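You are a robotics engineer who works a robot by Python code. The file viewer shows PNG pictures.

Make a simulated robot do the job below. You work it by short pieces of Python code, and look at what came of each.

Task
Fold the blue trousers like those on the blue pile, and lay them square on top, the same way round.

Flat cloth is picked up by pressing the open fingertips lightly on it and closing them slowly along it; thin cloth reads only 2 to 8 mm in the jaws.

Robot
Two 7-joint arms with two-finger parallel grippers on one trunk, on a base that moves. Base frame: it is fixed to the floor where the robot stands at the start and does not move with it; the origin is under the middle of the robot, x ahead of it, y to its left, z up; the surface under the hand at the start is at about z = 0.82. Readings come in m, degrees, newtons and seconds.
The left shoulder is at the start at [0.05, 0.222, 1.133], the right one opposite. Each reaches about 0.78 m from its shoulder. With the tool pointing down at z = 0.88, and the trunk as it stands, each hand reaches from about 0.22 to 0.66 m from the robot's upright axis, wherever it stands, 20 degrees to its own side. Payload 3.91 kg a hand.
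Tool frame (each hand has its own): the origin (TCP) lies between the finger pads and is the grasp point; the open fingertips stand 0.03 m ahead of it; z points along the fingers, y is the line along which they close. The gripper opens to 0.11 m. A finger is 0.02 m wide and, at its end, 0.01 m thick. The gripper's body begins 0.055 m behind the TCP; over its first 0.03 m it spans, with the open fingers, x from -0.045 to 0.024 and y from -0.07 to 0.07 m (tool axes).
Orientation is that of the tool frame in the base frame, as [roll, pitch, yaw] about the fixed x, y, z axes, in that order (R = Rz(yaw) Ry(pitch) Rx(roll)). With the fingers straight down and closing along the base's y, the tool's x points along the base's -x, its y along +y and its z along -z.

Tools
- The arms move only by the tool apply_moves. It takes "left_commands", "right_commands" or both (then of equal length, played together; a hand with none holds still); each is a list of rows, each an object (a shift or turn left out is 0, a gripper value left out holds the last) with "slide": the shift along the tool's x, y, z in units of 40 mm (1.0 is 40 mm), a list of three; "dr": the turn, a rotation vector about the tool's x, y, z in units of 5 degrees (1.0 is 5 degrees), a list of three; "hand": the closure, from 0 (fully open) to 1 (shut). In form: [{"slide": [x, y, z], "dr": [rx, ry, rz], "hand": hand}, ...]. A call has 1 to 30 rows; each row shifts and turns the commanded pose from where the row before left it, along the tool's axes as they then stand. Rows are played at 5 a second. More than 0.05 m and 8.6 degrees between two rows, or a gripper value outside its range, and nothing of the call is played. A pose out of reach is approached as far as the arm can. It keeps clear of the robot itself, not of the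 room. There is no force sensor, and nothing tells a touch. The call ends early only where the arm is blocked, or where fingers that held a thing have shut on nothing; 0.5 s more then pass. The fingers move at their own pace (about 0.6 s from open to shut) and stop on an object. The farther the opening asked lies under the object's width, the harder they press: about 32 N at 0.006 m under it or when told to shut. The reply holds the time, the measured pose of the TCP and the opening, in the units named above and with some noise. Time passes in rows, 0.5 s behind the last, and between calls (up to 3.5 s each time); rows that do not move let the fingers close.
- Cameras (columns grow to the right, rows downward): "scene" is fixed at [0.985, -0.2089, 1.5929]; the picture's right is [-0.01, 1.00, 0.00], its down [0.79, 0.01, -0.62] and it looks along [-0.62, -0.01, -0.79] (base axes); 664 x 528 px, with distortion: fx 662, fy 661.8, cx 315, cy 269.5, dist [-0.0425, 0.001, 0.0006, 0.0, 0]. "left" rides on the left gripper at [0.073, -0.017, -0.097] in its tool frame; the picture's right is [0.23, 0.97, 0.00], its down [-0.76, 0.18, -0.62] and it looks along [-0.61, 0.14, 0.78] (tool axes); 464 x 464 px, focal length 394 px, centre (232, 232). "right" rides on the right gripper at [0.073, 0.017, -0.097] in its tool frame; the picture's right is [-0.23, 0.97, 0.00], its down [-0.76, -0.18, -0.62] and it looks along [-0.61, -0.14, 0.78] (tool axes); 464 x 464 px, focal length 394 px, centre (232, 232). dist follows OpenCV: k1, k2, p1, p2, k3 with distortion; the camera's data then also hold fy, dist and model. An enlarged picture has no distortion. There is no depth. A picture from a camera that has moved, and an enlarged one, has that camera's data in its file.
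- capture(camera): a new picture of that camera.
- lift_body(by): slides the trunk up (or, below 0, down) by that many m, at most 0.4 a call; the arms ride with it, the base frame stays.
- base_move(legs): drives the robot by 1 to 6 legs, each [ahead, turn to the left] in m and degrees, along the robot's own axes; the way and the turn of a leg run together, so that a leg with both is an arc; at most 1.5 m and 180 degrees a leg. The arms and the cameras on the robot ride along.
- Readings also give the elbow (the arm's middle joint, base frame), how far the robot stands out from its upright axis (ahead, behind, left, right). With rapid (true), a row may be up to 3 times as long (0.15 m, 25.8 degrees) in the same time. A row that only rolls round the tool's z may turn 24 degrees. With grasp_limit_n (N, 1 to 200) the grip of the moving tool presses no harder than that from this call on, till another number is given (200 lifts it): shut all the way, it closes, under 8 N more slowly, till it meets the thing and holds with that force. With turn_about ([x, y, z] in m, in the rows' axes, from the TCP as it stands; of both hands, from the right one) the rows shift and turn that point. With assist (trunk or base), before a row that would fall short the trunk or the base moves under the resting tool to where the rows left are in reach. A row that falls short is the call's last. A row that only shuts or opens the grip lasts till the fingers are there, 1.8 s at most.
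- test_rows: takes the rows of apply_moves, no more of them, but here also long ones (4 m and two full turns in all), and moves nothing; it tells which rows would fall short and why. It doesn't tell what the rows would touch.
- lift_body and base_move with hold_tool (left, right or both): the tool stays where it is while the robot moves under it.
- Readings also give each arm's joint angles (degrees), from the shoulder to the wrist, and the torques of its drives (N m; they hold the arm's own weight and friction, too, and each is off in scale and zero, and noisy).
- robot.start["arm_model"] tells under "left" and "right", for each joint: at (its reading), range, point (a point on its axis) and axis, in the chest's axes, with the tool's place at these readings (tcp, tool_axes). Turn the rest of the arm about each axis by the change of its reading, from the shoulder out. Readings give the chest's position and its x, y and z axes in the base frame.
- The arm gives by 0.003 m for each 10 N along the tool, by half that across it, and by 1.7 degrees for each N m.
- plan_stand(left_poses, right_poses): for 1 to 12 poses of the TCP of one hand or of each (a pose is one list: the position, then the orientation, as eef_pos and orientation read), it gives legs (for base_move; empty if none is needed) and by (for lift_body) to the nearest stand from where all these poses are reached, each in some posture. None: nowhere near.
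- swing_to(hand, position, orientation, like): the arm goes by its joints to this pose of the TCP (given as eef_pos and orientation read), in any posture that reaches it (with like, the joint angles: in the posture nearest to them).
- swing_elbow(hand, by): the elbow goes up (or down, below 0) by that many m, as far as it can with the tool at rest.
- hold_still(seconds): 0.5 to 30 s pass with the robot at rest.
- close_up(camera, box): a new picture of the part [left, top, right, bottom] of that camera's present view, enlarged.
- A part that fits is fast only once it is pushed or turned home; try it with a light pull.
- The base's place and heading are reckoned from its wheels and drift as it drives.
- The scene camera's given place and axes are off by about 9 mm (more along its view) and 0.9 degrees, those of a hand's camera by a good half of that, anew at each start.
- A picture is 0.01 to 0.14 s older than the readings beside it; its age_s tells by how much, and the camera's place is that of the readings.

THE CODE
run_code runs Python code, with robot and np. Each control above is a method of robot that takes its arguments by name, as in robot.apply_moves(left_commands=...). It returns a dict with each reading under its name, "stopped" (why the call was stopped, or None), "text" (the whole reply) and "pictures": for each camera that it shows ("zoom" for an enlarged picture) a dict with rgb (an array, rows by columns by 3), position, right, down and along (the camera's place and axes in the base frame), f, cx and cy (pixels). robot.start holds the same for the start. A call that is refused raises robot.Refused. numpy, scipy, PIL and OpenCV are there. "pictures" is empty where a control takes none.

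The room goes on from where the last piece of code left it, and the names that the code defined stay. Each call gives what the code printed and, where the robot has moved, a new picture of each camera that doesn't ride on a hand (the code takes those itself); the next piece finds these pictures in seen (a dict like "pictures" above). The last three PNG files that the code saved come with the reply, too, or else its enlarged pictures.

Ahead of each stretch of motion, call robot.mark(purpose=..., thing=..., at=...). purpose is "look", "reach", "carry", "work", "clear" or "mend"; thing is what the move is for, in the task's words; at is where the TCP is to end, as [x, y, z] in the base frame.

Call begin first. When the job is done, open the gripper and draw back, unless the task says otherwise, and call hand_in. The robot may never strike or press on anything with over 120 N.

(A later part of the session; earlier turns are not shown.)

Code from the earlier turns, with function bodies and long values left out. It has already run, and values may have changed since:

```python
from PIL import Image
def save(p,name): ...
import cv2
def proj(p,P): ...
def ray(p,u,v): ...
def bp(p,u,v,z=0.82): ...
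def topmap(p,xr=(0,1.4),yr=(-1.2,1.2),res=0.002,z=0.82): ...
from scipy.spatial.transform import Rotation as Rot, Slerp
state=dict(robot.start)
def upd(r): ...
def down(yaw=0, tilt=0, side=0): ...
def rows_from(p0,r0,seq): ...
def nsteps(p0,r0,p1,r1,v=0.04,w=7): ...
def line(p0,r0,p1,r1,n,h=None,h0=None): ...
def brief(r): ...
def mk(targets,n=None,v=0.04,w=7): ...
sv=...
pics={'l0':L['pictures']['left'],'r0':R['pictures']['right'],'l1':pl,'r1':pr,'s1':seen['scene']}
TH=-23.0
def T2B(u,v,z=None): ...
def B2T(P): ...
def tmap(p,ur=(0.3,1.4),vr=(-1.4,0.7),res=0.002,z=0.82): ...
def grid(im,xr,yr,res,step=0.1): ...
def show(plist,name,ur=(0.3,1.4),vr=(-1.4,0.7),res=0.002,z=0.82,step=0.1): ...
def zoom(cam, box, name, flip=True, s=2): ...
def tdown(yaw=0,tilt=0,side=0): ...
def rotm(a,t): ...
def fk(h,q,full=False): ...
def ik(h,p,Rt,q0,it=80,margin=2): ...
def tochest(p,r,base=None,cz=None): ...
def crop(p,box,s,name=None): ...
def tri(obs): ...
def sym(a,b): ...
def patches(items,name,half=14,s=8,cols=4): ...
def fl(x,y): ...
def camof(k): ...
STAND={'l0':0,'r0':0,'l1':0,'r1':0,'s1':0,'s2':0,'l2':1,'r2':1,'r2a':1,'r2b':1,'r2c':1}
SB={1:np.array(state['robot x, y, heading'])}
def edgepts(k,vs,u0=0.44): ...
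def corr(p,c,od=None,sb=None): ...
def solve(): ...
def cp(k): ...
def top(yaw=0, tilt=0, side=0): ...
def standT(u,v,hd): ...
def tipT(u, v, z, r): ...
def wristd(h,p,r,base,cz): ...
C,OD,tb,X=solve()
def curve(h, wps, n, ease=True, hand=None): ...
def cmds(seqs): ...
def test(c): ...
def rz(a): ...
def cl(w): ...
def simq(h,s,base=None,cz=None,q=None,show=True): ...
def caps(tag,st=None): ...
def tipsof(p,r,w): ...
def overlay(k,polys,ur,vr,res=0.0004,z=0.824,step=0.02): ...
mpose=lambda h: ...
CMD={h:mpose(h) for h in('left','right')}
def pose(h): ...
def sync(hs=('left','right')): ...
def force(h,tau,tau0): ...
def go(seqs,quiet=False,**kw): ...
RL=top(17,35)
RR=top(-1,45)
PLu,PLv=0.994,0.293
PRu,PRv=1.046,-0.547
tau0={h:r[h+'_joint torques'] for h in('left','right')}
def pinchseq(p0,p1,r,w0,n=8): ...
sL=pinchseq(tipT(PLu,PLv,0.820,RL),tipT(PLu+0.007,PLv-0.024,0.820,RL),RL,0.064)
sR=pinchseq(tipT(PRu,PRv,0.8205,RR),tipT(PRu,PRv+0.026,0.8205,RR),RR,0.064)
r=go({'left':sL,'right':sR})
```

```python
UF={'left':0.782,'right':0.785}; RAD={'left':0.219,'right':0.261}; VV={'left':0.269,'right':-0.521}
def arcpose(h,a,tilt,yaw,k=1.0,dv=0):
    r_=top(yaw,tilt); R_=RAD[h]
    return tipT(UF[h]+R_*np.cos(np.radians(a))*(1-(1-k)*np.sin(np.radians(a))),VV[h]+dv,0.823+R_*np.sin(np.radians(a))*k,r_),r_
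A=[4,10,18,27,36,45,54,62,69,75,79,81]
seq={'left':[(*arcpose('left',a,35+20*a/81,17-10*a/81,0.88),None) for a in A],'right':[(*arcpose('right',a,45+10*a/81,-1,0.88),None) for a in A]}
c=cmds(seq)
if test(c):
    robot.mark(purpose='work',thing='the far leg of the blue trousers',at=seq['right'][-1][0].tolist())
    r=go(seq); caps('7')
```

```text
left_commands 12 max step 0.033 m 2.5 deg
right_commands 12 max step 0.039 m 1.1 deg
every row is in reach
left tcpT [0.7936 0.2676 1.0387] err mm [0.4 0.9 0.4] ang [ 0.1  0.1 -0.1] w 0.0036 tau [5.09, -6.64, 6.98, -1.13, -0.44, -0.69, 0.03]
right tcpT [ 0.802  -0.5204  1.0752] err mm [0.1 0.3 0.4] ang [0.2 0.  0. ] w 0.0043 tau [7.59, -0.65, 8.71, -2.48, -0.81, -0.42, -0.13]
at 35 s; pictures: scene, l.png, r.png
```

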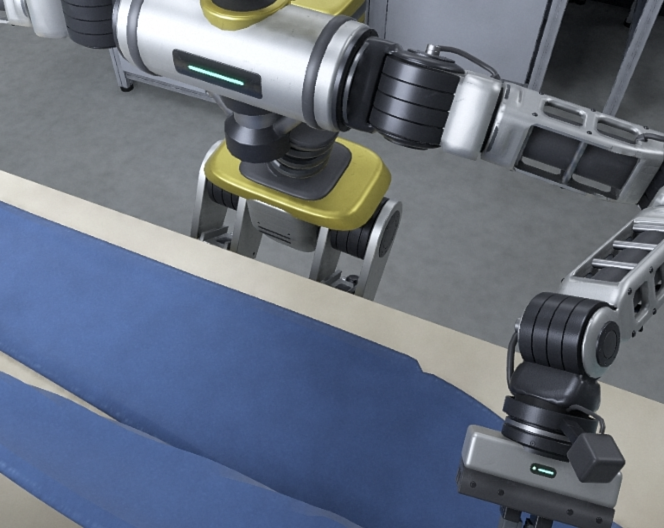

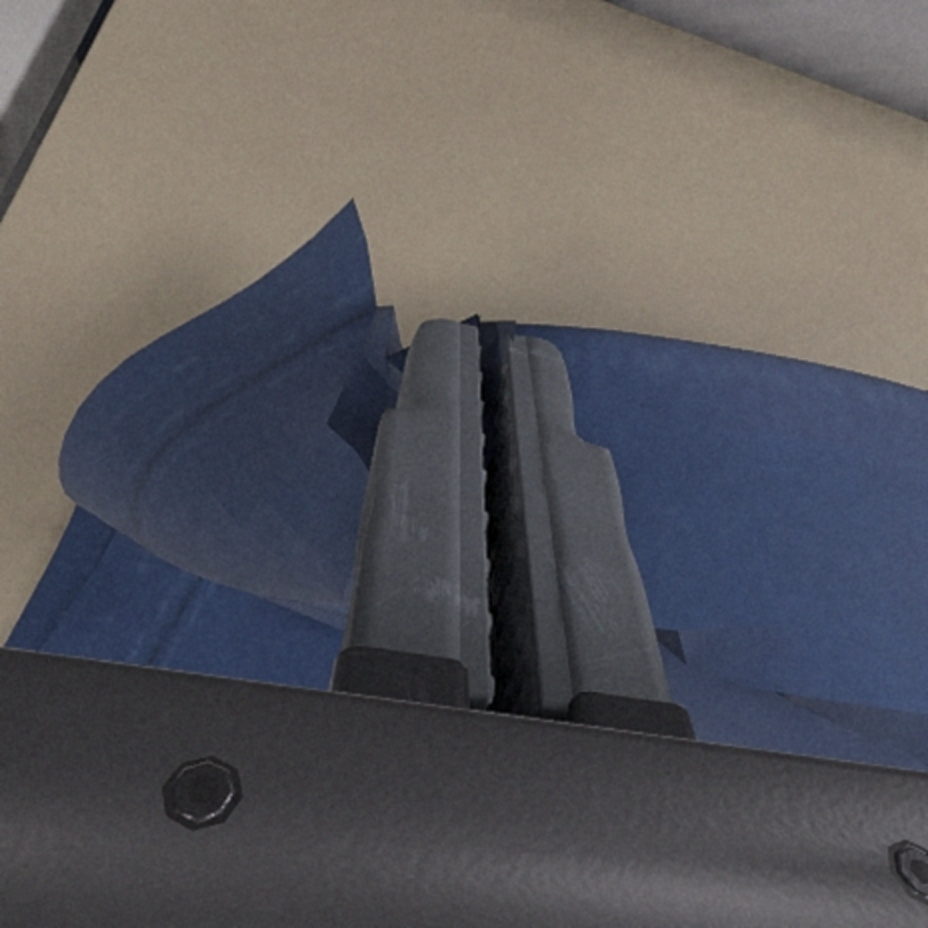

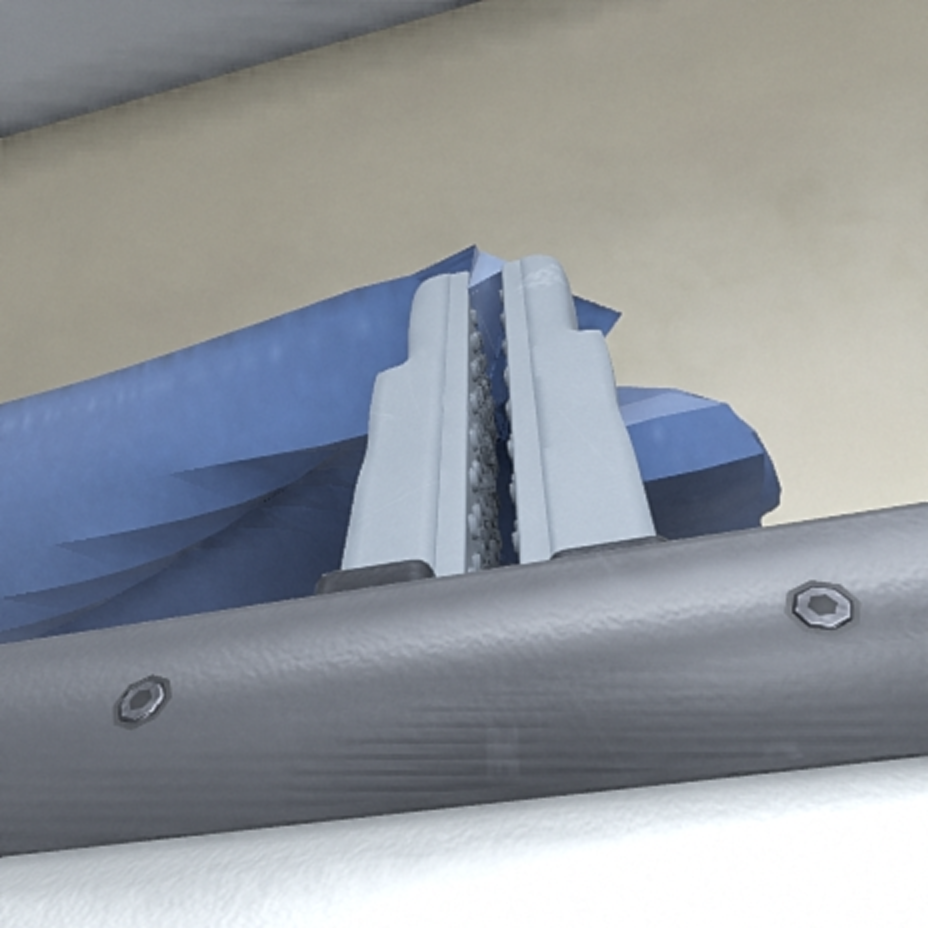

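```python
def basemove(legs,**kw):
    r=upd(robot.base_move(legs=legs,**kw)); brief(r); sync(); b=r['robot x, y, heading']; print('standT',B2T(b[:2]),b[2]-TH); SB[max(SB)+1]=np.array(b); OD[max(SB)]=OD[max(SB)-1].copy(); return r
def tipnow(h,m=False):
    p,r_=(mpose(h) if m else pose(h)); return B2T(p-tipT(0,0,0,r_))
WL=[(0.705,0.99,62),(0.66,0.96,68),(0.62,0.925,74),(0.595,0.89,78),(0.582,0.86,78)]
WR=[(0.715,0.995,62),(0.66,0.965,68),(0.60,0.925,74),(0.565,0.89,78),(0.545,0.86,78)]
for h,W,yaw in(('left',WL,0),('right',WR,0)):
    s=[(tipT(u,VV[h],z,top(yaw,t)),top(yaw,t),None) for u,z,t in W]
    q=state[h+'_joint angles']
    for p,r_,_ in s:
        q,e,a=ik(h,*tochest(p,r_,standT(0.223,-0.17,-3.2)),q); print(h,np.round(q),round(e,4))
robot.mark(purpose='work',thing='the far leg of the blue trousers',at=tipT(0.545,-0.52,0.86,top(0,78)).tolist())
r=basemove([[-0.10,0]]); print(tipnow('left'),tipnow('right')); caps('8')
```

```text
left [ 118.  109. -118.  122. -127.   36.   32.] 0.0001
left [ 116.  122. -124.  128. -138.   25.   33.] 0.0
left [ 116.  135. -133.  129. -148.   11.   31.] 0.0
left [ 117.  142. -141.  125. -154.    0.   27.] 0.0002
left [ 118.  144. -145.  121. -162.   -5.   31.] 0.0004
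right [  85.   84.  -91.  128. -148.   45.   66.] 0.0
right [ 131.  101. -145.  137. -162.   40.   66.] 0.0056
right [ 124.  129. -145.  142. -162.   25.   42.] 0.0167
right [ 115.  138. -145.  140. -162.   11.   34.] 0.0276
right [ 110.  139. -145.  138. -162.    5.   33.] 0.0365
t 36.3 stopped None
left [0.7468, -0.0195, 1.0387] [-179.8, -54.9, -16.2] 0.0036 q [120.3, 101.6, -113.5, 119.8, -122.8, 51.6, 38.2]
right [0.4474, -0.7486, 1.0752] [-179.7, -54.8, -24.2] 0.0043 q [95.2, 78.5, -85.1, 122.8, -123.9, 58.7, 51.7]
base [0.138, -0.2426, -26.2] out [0.53, 0.29, 0.58, 0.57] chest [0.1387, -0.2437, 1.1344] trunk [-0.376, 0.106]
standT [ 0.22182104 -0.16939358] -3.1999999999999993
[0.71398744 0.2762115  1.01367753] [ 0.72337221 -0.51451848  1.05014439]
at 38 s; pictures: scene, l.png, r.png
```

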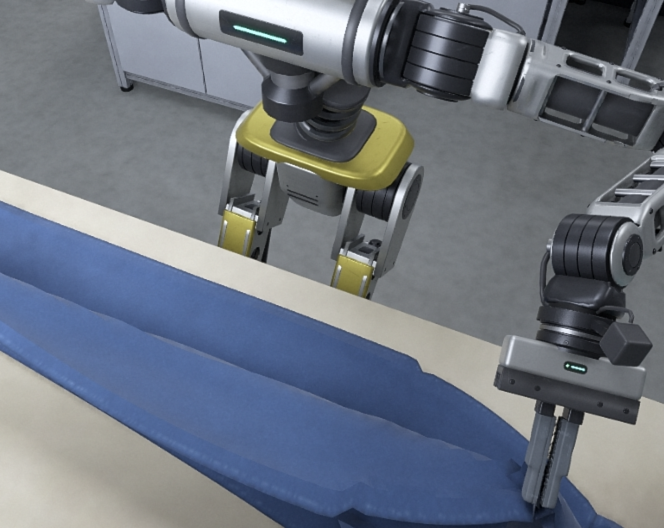

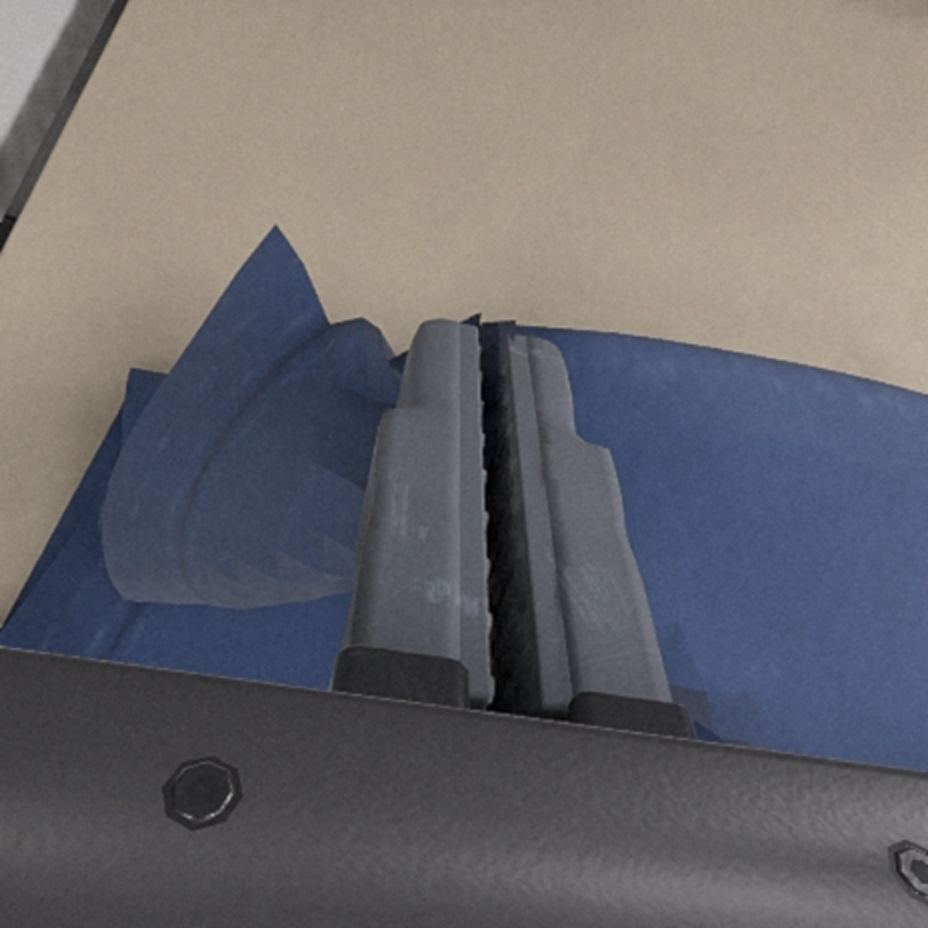

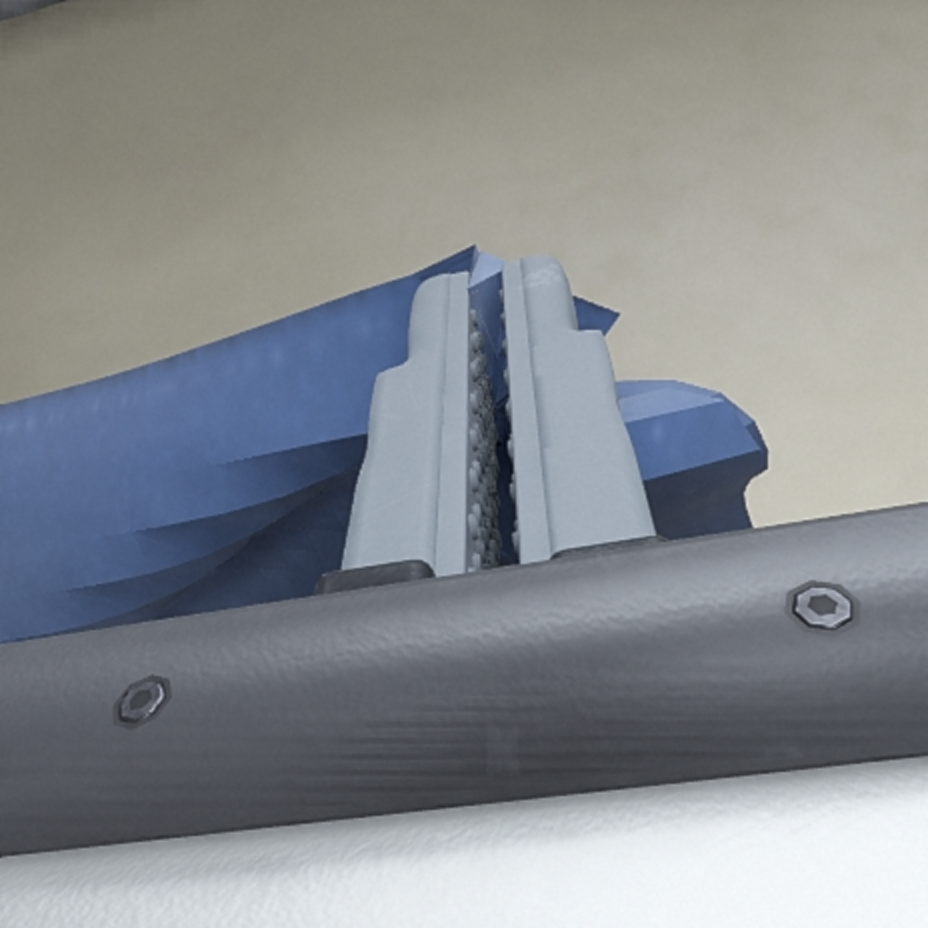

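```python
def wp(h,W,yaws,vs):
    return [(t,tipT(u,v,z,top(y,tl)),top(y,tl)) for (t,u,z,tl),y,v in zip(W,yaws,vs)]
ts=[0.2,0.45,0.7,0.87,1]
for tl in([55,55,55,55,55],[58,62,66,68,68],[60,66,72,76,78]):
    WL=list(zip(ts,[0.705,0.66,0.62,0.595,0.58],[0.99,0.96,0.925,0.885,0.85],tl))
    WR=list(zip(ts,[0.715,0.66,0.60,0.565,0.545],[0.995,0.965,0.925,0.885,0.85],tl))
    seq={'left':curve('left',wp('left',WL,[5,2,0,-3,-5],[0.274,0.272,0.27,0.269,0.269]),14),'right':curve('right',wp('right',WR,[0]*5,[-0.518,-0.52,-0.521,-0.521,-0.521]),14)}
    print(tl); test(cmds(seq))
zs=robot.close_up(camera='scene',box=[0,200,664,528])['pictures']['zoom']; sv(zs,'z1.png',s=1.6,flip=False)
```

```text
[55, 55, 55, 55, 55]
left_commands 14 max step 0.022 m 1.3 deg
right_commands 14 max step 0.026 m 0.3 deg
right hand would fall short: row 10, 11, 14 (row 10: joint 4, 5 at its end (1 is at the shoulder); short by 0.008 m and 0.0 degrees; another posture of the arm reaches the last pose; with assist the robot looks for a place from which the rows are in reach)
[58, 62, 66, 68, 68]
left_commands 14 max step 0.022 m 1.7 deg
right_commands 14 max step 0.026 m 1.4 deg
every row is in reach
[60, 66, 72, 76, 78]
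left_commands 14 max step 0.023 m 2.3 deg
right_commands 14 max step 0.027 m 2.1 deg
every row is in reach
at 40 s; pictures: scene, z1.png
```

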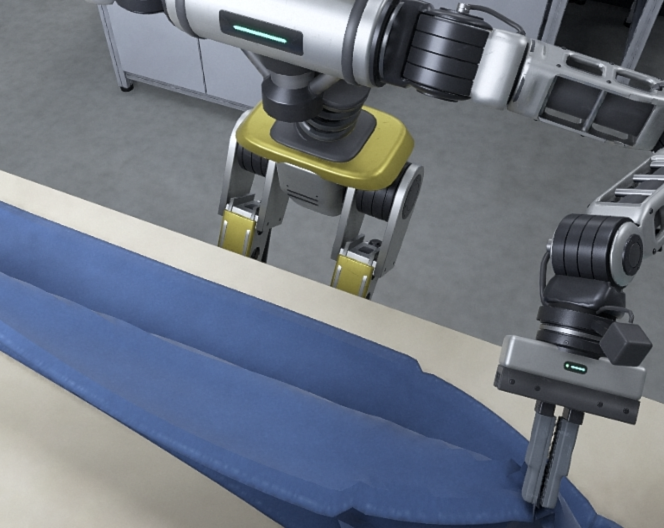

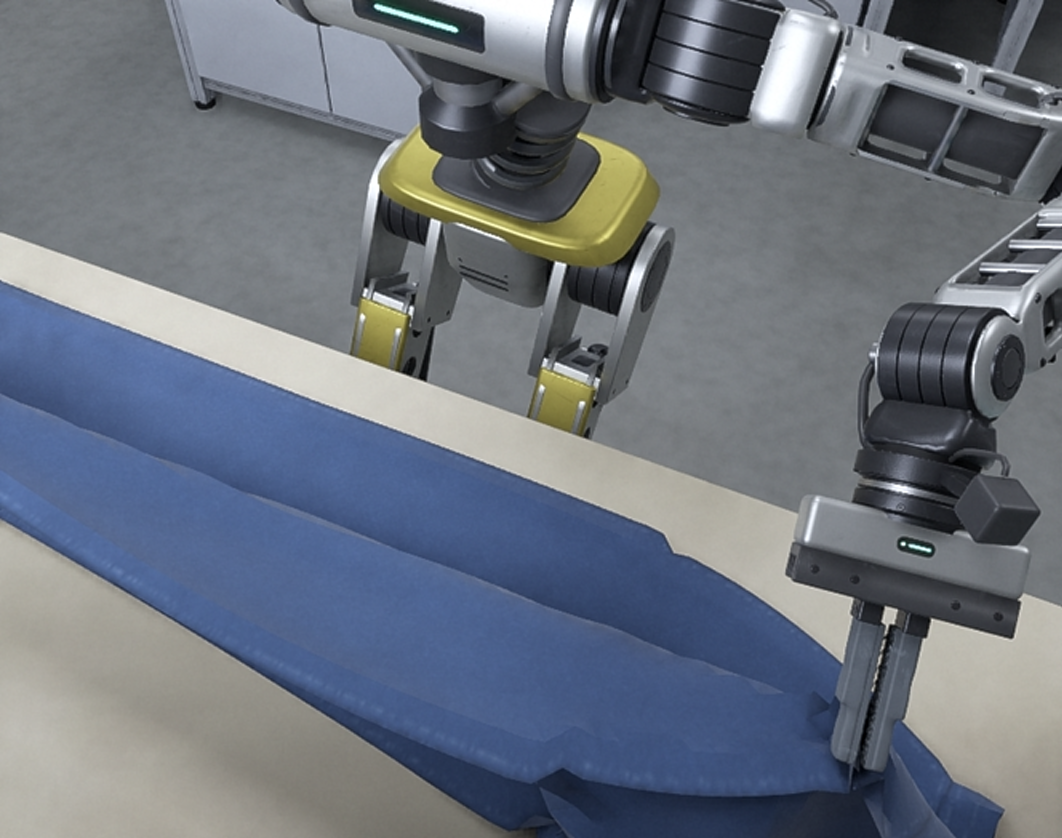

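```python
full={h:list(s) for h,s in seq.items()}
robot.mark(purpose='work',thing='the far leg of the blue trousers',at=full['right'][-1][0].tolist())
r=go({h:s[:11] for h,s in full.items()}); print(tipnow('left'),tipnow('right')); brief(r); caps('9')
```

```text
left tcpT [0.574  0.2704 0.9108] err mm [ 0.7  0.1 -0.3] ang [0.4 0.2 0.1] w 0.0035 tau [-0.33, -5.17, 5.22, 1.73, 0.16, -0.98, 0.05]
right tcpT [ 0.5454 -0.5208  0.9105] err mm [ 0.3  0.2 -0.5] ang [-0.2  0.3  0. ] w 0.0042 tau [-0.55, 3.04, 2.92, 7.44, 0.23, -1.06, -0.01]
[0.59984078 0.26912433 0.8941854 ] [ 0.57163525 -0.52100977  0.89409977]
t 46.0 stopped None
left [0.634, 0.0246, 0.9108] [-179.2, -74.8, -26.0] 0.0035 q [113.0, 136.4, -137.2, 125.1, -149.0, 1.4, 27.0]
right [0.2985, -0.6925, 0.9105] [178.8, -75.0, -21.8] 0.0042 q [-40.6, 14.4, 27.2, 140.0, -134.6, 30.6, -17.1]
base [0.1375, -0.2423, -26.2] out [0.37, 0.29, 0.52, 0.39] chest [0.1385, -0.2435, 1.1341] trunk [-0.376, 0.106]
at 46 s; pictures: scene, l.png, r.png
```

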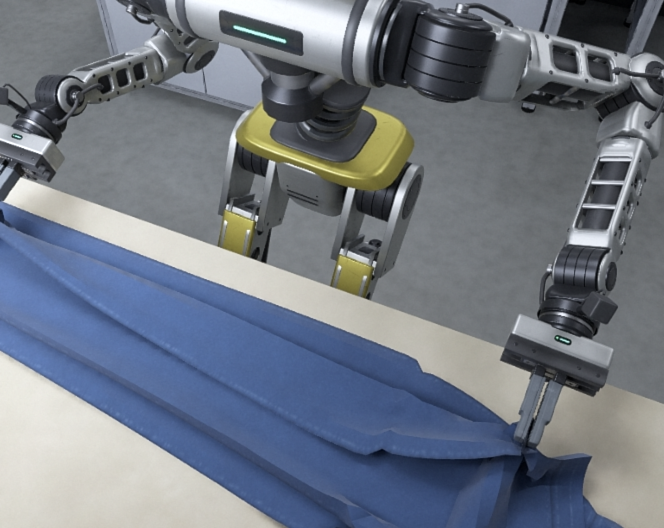

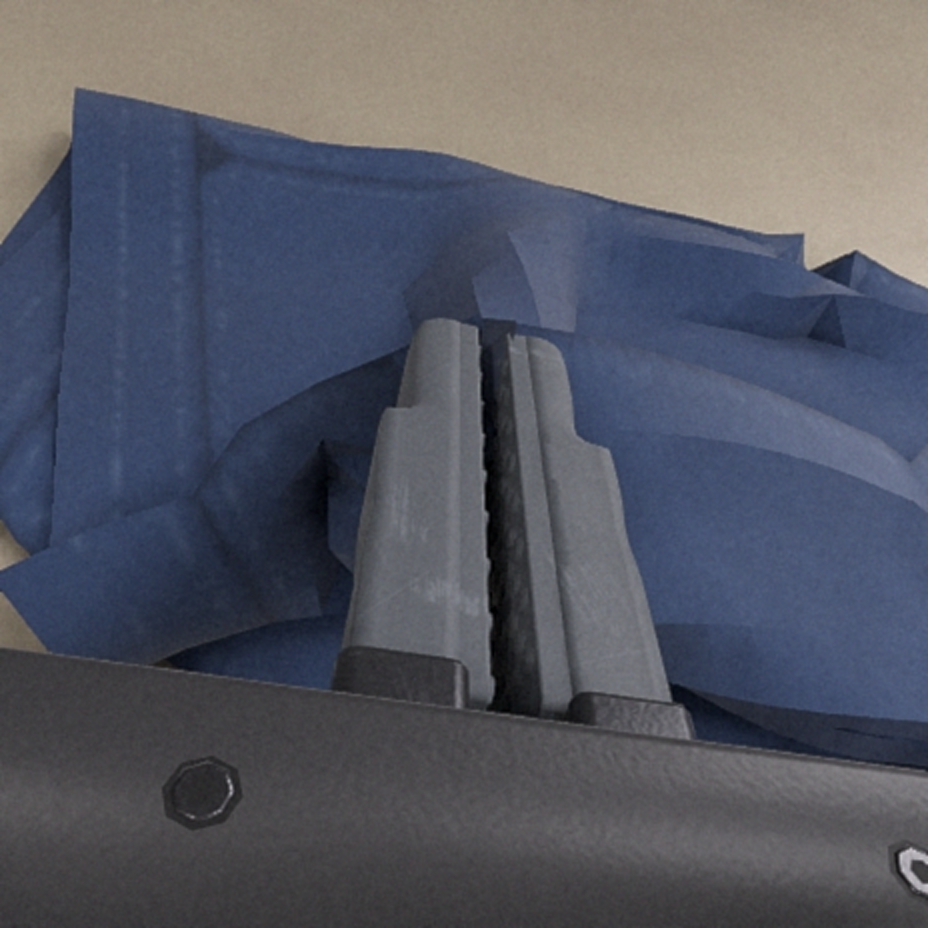

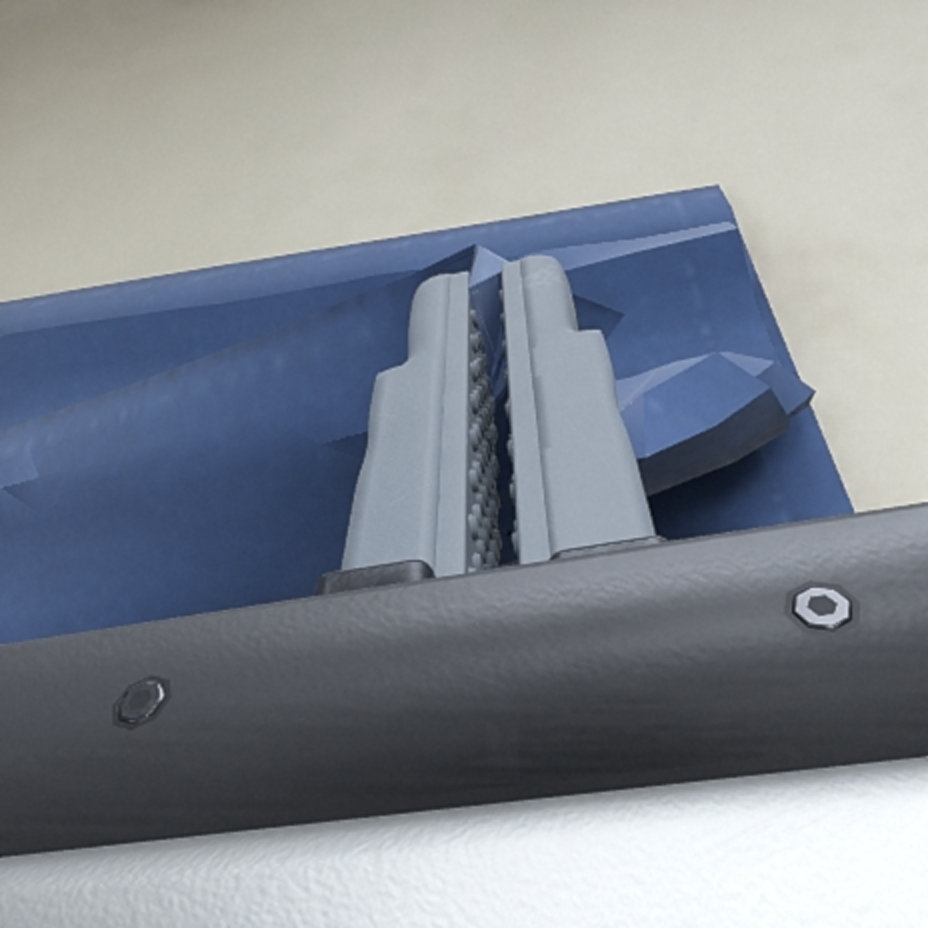

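```python
pics['s9']=seen['scene']; STAND['s9']=0
Image.fromarray(np.hstack([overlay('l9',[],(0.5,0.9),(0.05,0.5),res=0.0007,z=0.828,step=0.05),overlay('r9',[],(0.45,0.85),(-0.7,-0.3),res=0.0007,z=0.828,step=0.05)])).save('m.png')
show([cp('s9')],'m2.png',ur=(0.4,0.9),vr=(-0.62,0.48),res=0.0009,z=0.828,step=0.05)
zs=robot.close_up(camera='scene',box=[0,150,664,528])['pictures']['zoom']; sv(zs,'z1.png',s=1.8,flip=False)
```

```text
at 46 s; pictures: m.png, m2.png, z1.png
```

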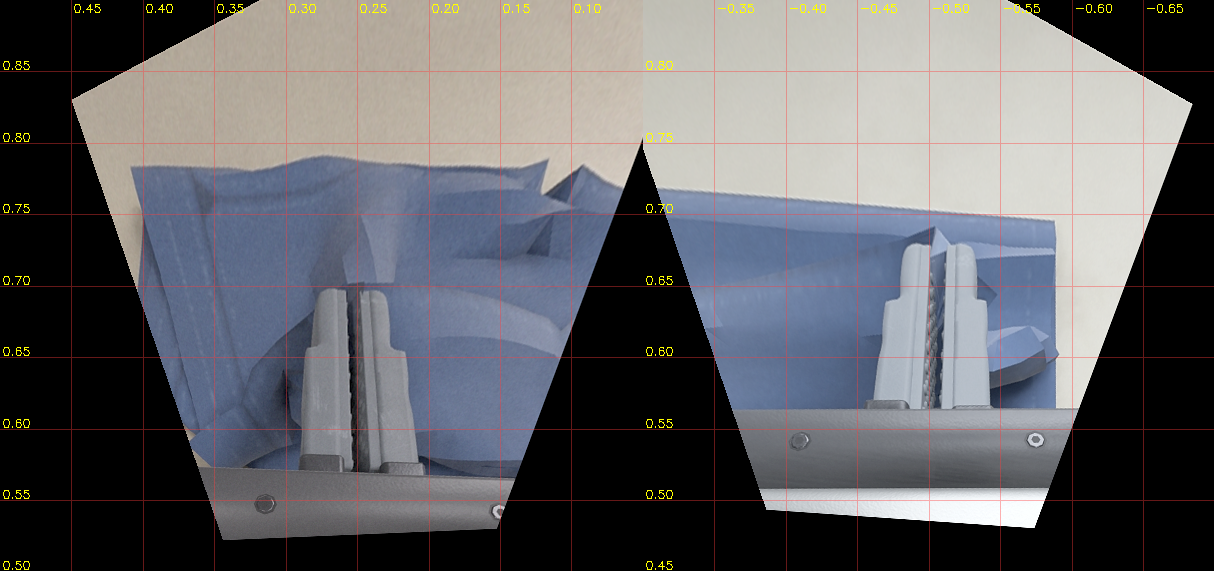

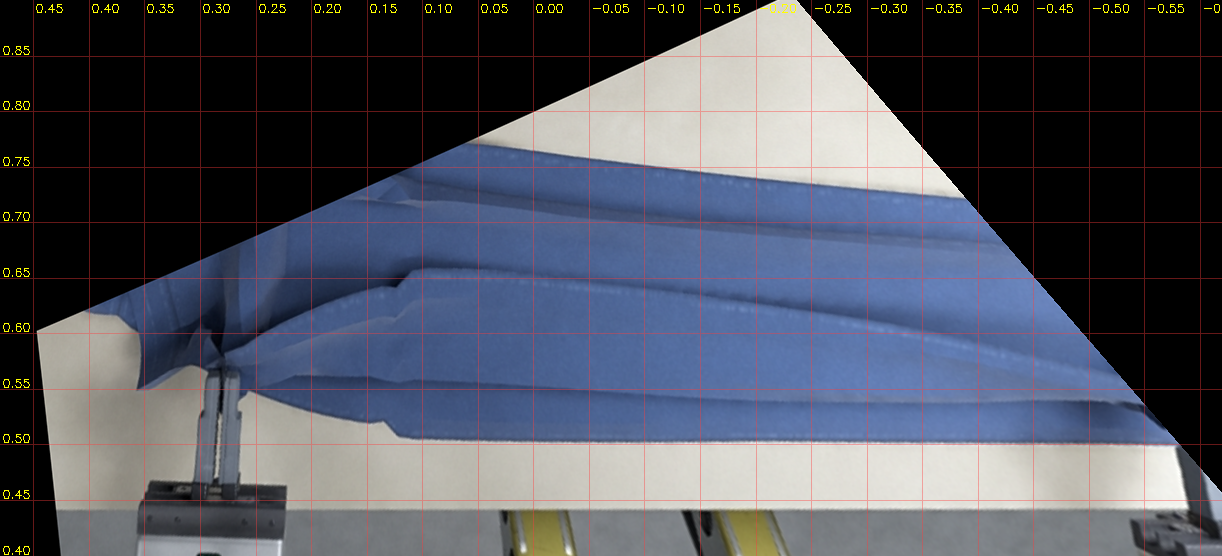

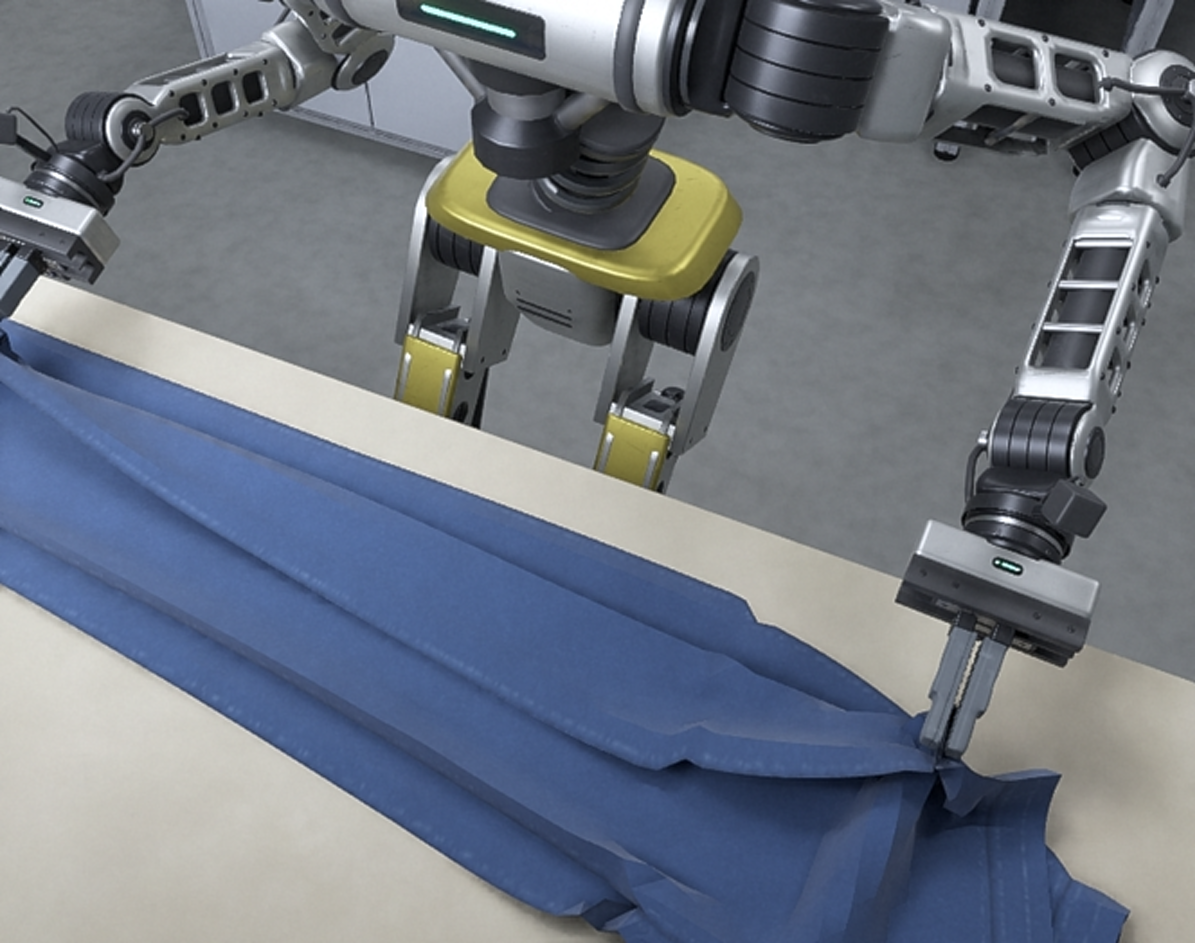

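```python
def zm(cam,box,name,s=2,g=0.8):
    z=robot.close_up(camera=cam,box=[int(x) for x in box])['pictures']['zoom']
    im=np.clip((z['rgb']/255.)**g*255,0,255).astype(np.uint8)
    Image.fromarray(cv2.resize(im,None,fx=s,fy=s,interpolation=cv2.INTER_CUBIC)).save(name); return z
zm('scene',[230,400,430,528],'z1.png',1.6); zm('right',[280,70,440,230],'z2.png'); zm('left',[290,70,464,244],'z3.png');
```

```text
at 46 s; pictures: z1.png, z2.png, z3.png
```

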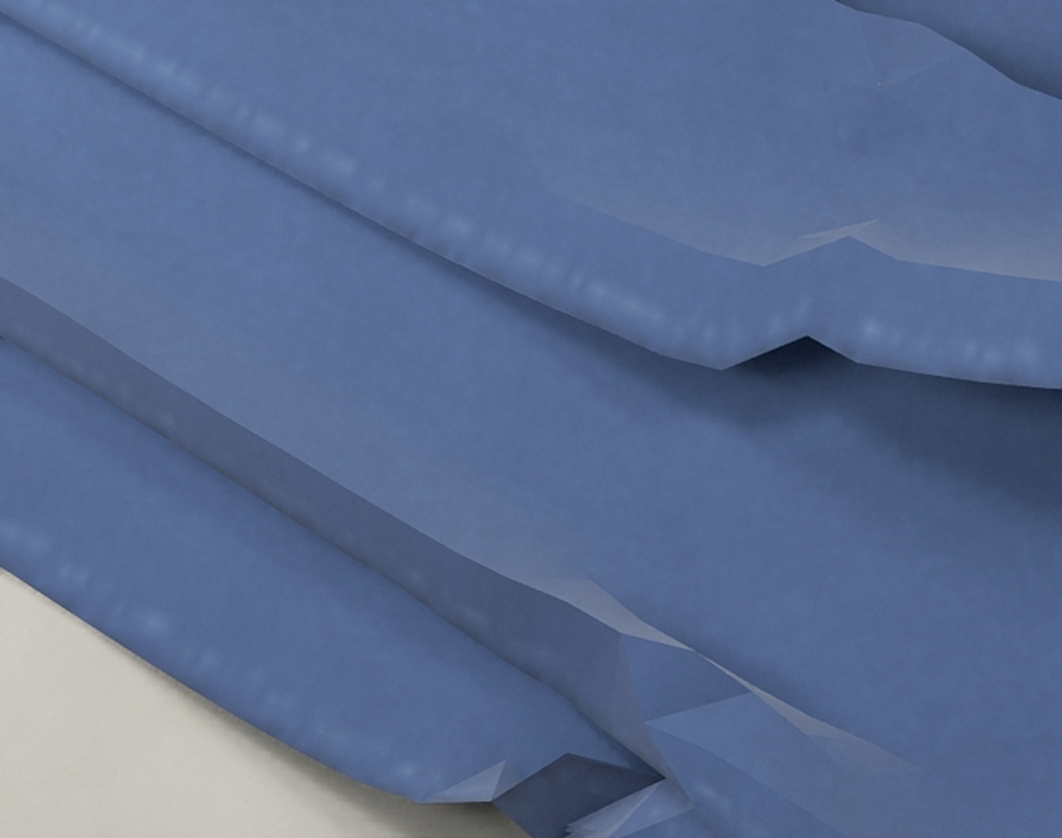

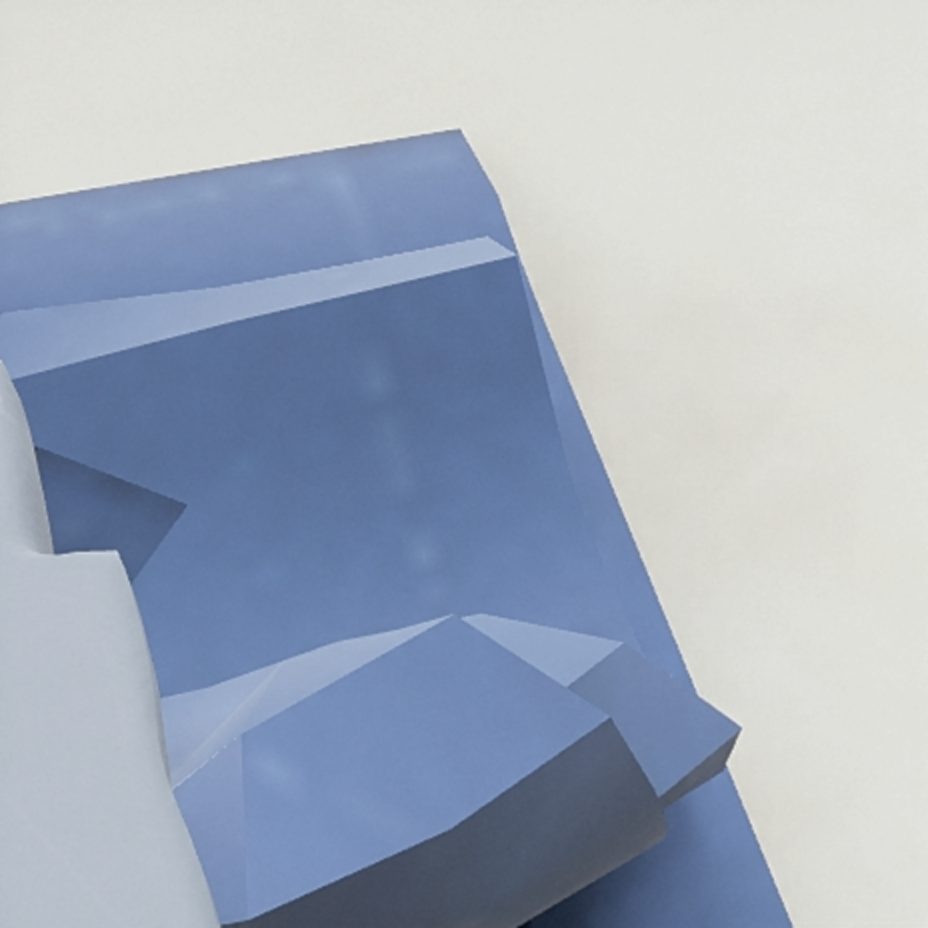

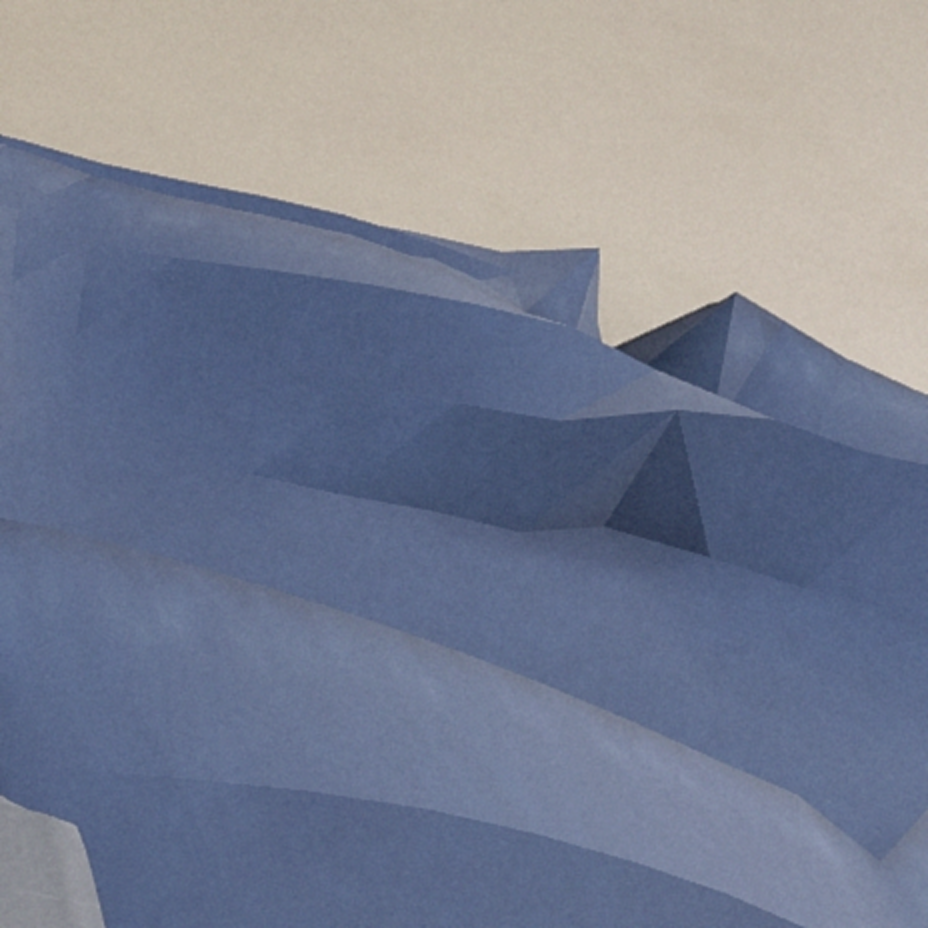

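```python
seq={'left':curve('left',[(1,tipT(0.588,0.272,0.915,top(-5,103)),top(-5,103))],7),'right':curve('right',[(1,tipT(0.548,-0.524,0.905,top(0,103)),top(0,103))],7)}
c=cmds(seq)
for h in seq:
    q=simq(h,seq[h]); p,Rt,pts,_=fk(h,q,True); b=state['robot x, y, heading']
    print([np.round(B2T(rz(b[2]).apply(x)+[b[0],b[1],1.133]),2) for x in (pts[3],pts[5])])
if test(c):
    r=go(seq); brief(r); caps('10')
```

```text
left_commands 7 max step 0.003 m 5.0 deg
right_commands 7 max step 0.005 m 5.0 deg
left 4 [ 120.  143. -145.  118. -153.  -20.   23.] 0.0 0.0
left 5 [ 123.  145. -145.  115. -162.  -25.   31.] 0.0032 1.1
left 6 [ 123.  145. -145.  113. -162.  -29.   31.] 0.0078 2.3
left 7 [ 123.  145. -145.  112. -162.  -32.   31.] 0.0111 3.2
[array([0.11, 0.24, 0.99]), array([0.37, 0.3 , 0.89])]
right 4 [ -54.   30.   17.  132. -122.  -12.  -26.] 0.0 0.0
[array([ 0.07, -0.57,  0.98]), array([ 0.33, -0.52,  0.86])]
every row is in reach
left tcpT [0.5573 0.2752 0.9178] err mm [0.5 0.5 0.3] ang [ 0.1  0.2 -0.4] w 0.0035 tau [2.01, 0.82, 4.05, 0.41, 0.08, -1.14, -0.03]
right tcpT [ 0.5167 -0.5242  0.9068] err mm [ 0.1 -0.2 -0.7] ang [-0.2 -0.   0.2] w 0.0043 tau [-0.95, 4.44, 4.46, 6.62, -0.02, -1.16, -0.08]
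t 48.6 stopped None
left [0.6205, 0.0356, 0.9178] [-0.2, -77.2, 151.8] 0.0035 q [82.7, 104.3, -146.3, 110.8, -100.4, -72.9, -12.0]
right [0.2708, -0.6844, 0.9068] [0.8, -76.9, 156.4] 0.0043 q [-54.1, 36.8, 9.4, 124.5, -130.6, -35.0, -18.2]
base [0.1375, -0.2423, -26.2] out [0.34, 0.29, 0.57, 0.47] chest [0.1383, -0.2435, 1.1338] trunk [-0.376, 0.106]
at 49 s; pictures: scene, l.png, r.png
```

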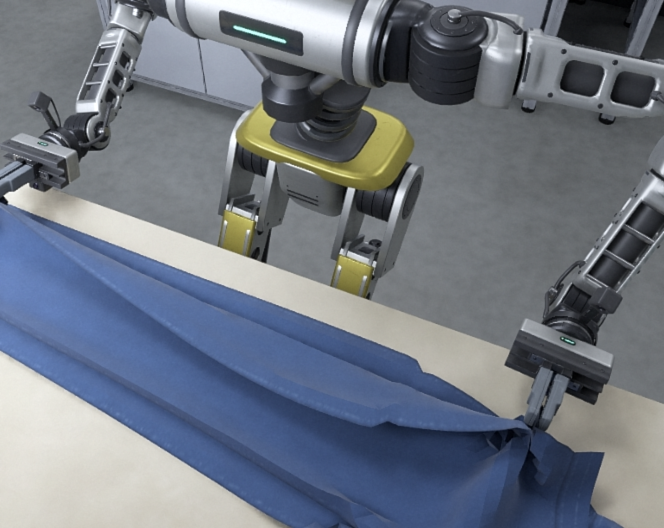

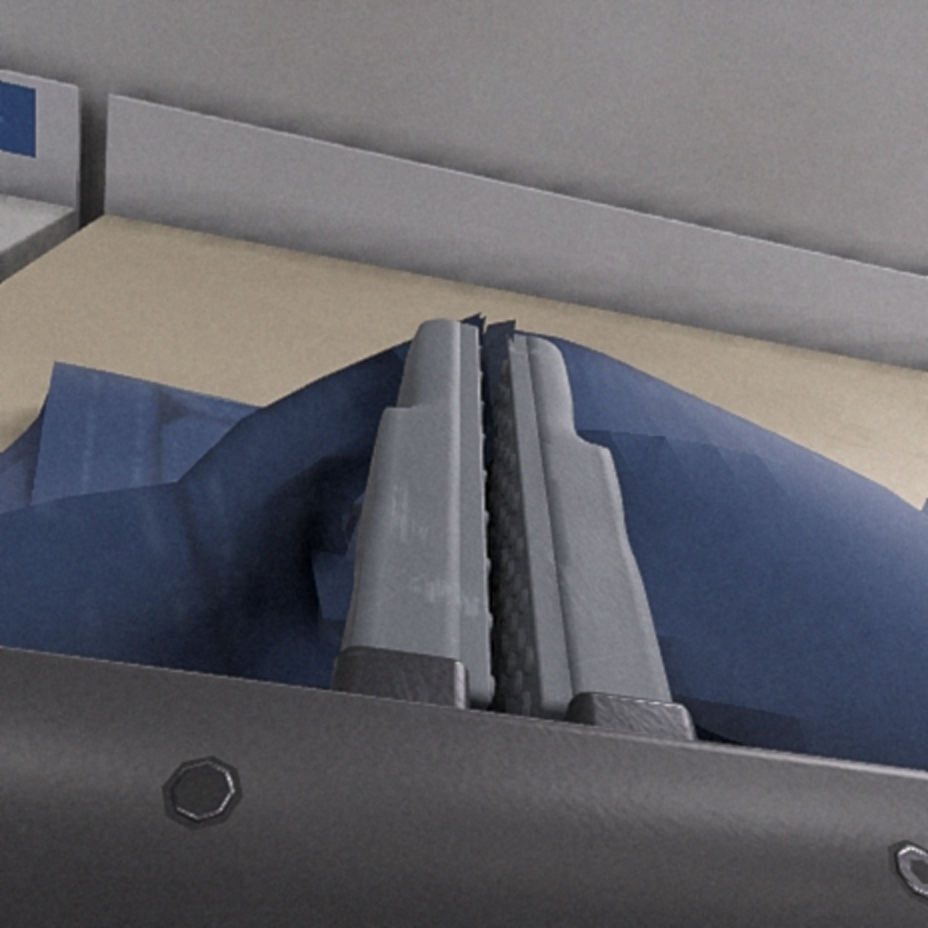

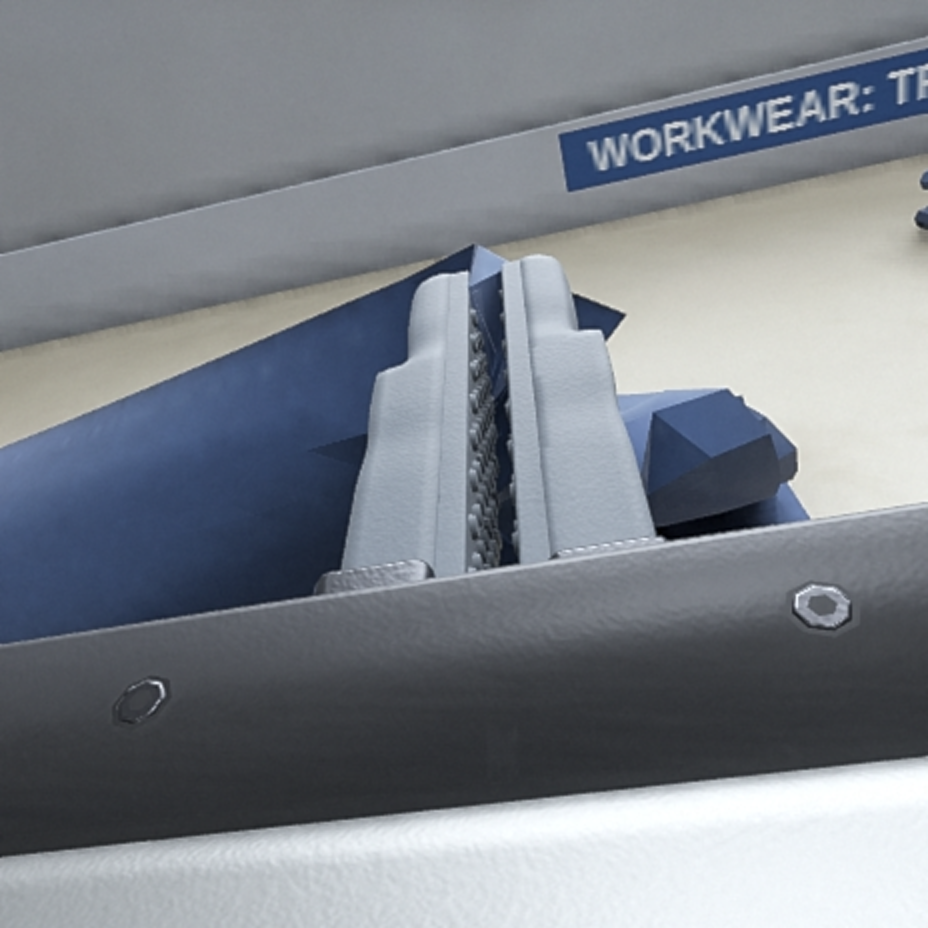

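```python
RLf=top(-5,86); RRf=top(0,86)
seq={'left':curve('left',[(1,tipT(0.570,0.276,0.866,RLf),RLf)],6),'right':curve('right',[(1,tipT(0.530,-0.526,0.866,RRf),RRf)],6)}
c=cmds(seq)
if test(c):
    robot.mark(purpose='work',thing='the far leg of the blue trousers',at=seq['right'][-1][0].tolist())
    r=go(seq); pics['s11']=robot.capture(camera='scene')['pictures']['scene']; sv(pics['s11'],'z1.png',1.6,False)
    RLo=top(-5,72); RRo=top(0,72)
    seq={'left':[(*pose('left'),cl(0.06))]*2+curve('left',[(0.5,tipT(0.525,0.282,0.872,RLf),RLf),(1,tipT(0.495,0.285,0.91,RLo),RLo)],6),
         'right':[(*pose('right'),cl(0.06))]*2+curve('right',[(0.5,tipT(0.485,-0.535,0.872,RRf),RRf),(1,tipT(0.465,-0.55,0.91,RRo),RRo)],6)}
    if test(cmds(seq)):
        robot.mark(purpose='clear',thing='the far leg of the blue trousers',at=seq['right'][-1][0].tolist())
        r=go(seq); brief(r); caps('12')
```

```text
left_commands 6 max step 0.009 m 3.5 deg
right_commands 6 max step 0.007 m 3.5 deg
every row is in reach
left tcpT [0.5415 0.2791 0.8777] err mm [0.7 0.5 0.1] ang [-0.1  0.1 -0.1] w 0.0035 tau [1.43, 3.15, 3.01, 0.17, 0.03, -1.2, 0.01]
right tcpT [ 0.5008 -0.5258  0.8774] err mm [ 0.   0.2 -0.2] ang [ 0.2 -0.1 -0. ] w 0.0043 tau [-2.96, 3.03, 4.22, 7.12, 0.08, -1.03, -0.03]
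left_commands 8 max step 0.020 m 5.7 deg
right_commands 8 max step 0.020 m 5.7 deg
right hand would fall short: row 5, 6, 7, 8 (row 5: joint 1, 5 at its end (1 is at the shoulder); short by 0.008 m and 0.0 degrees; the last pose is in reach with the trunk moved by 0.05 m; with assist the robot looks for a place from which the rows are in reach)
at 51 s; pictures: scene, z1.png
```

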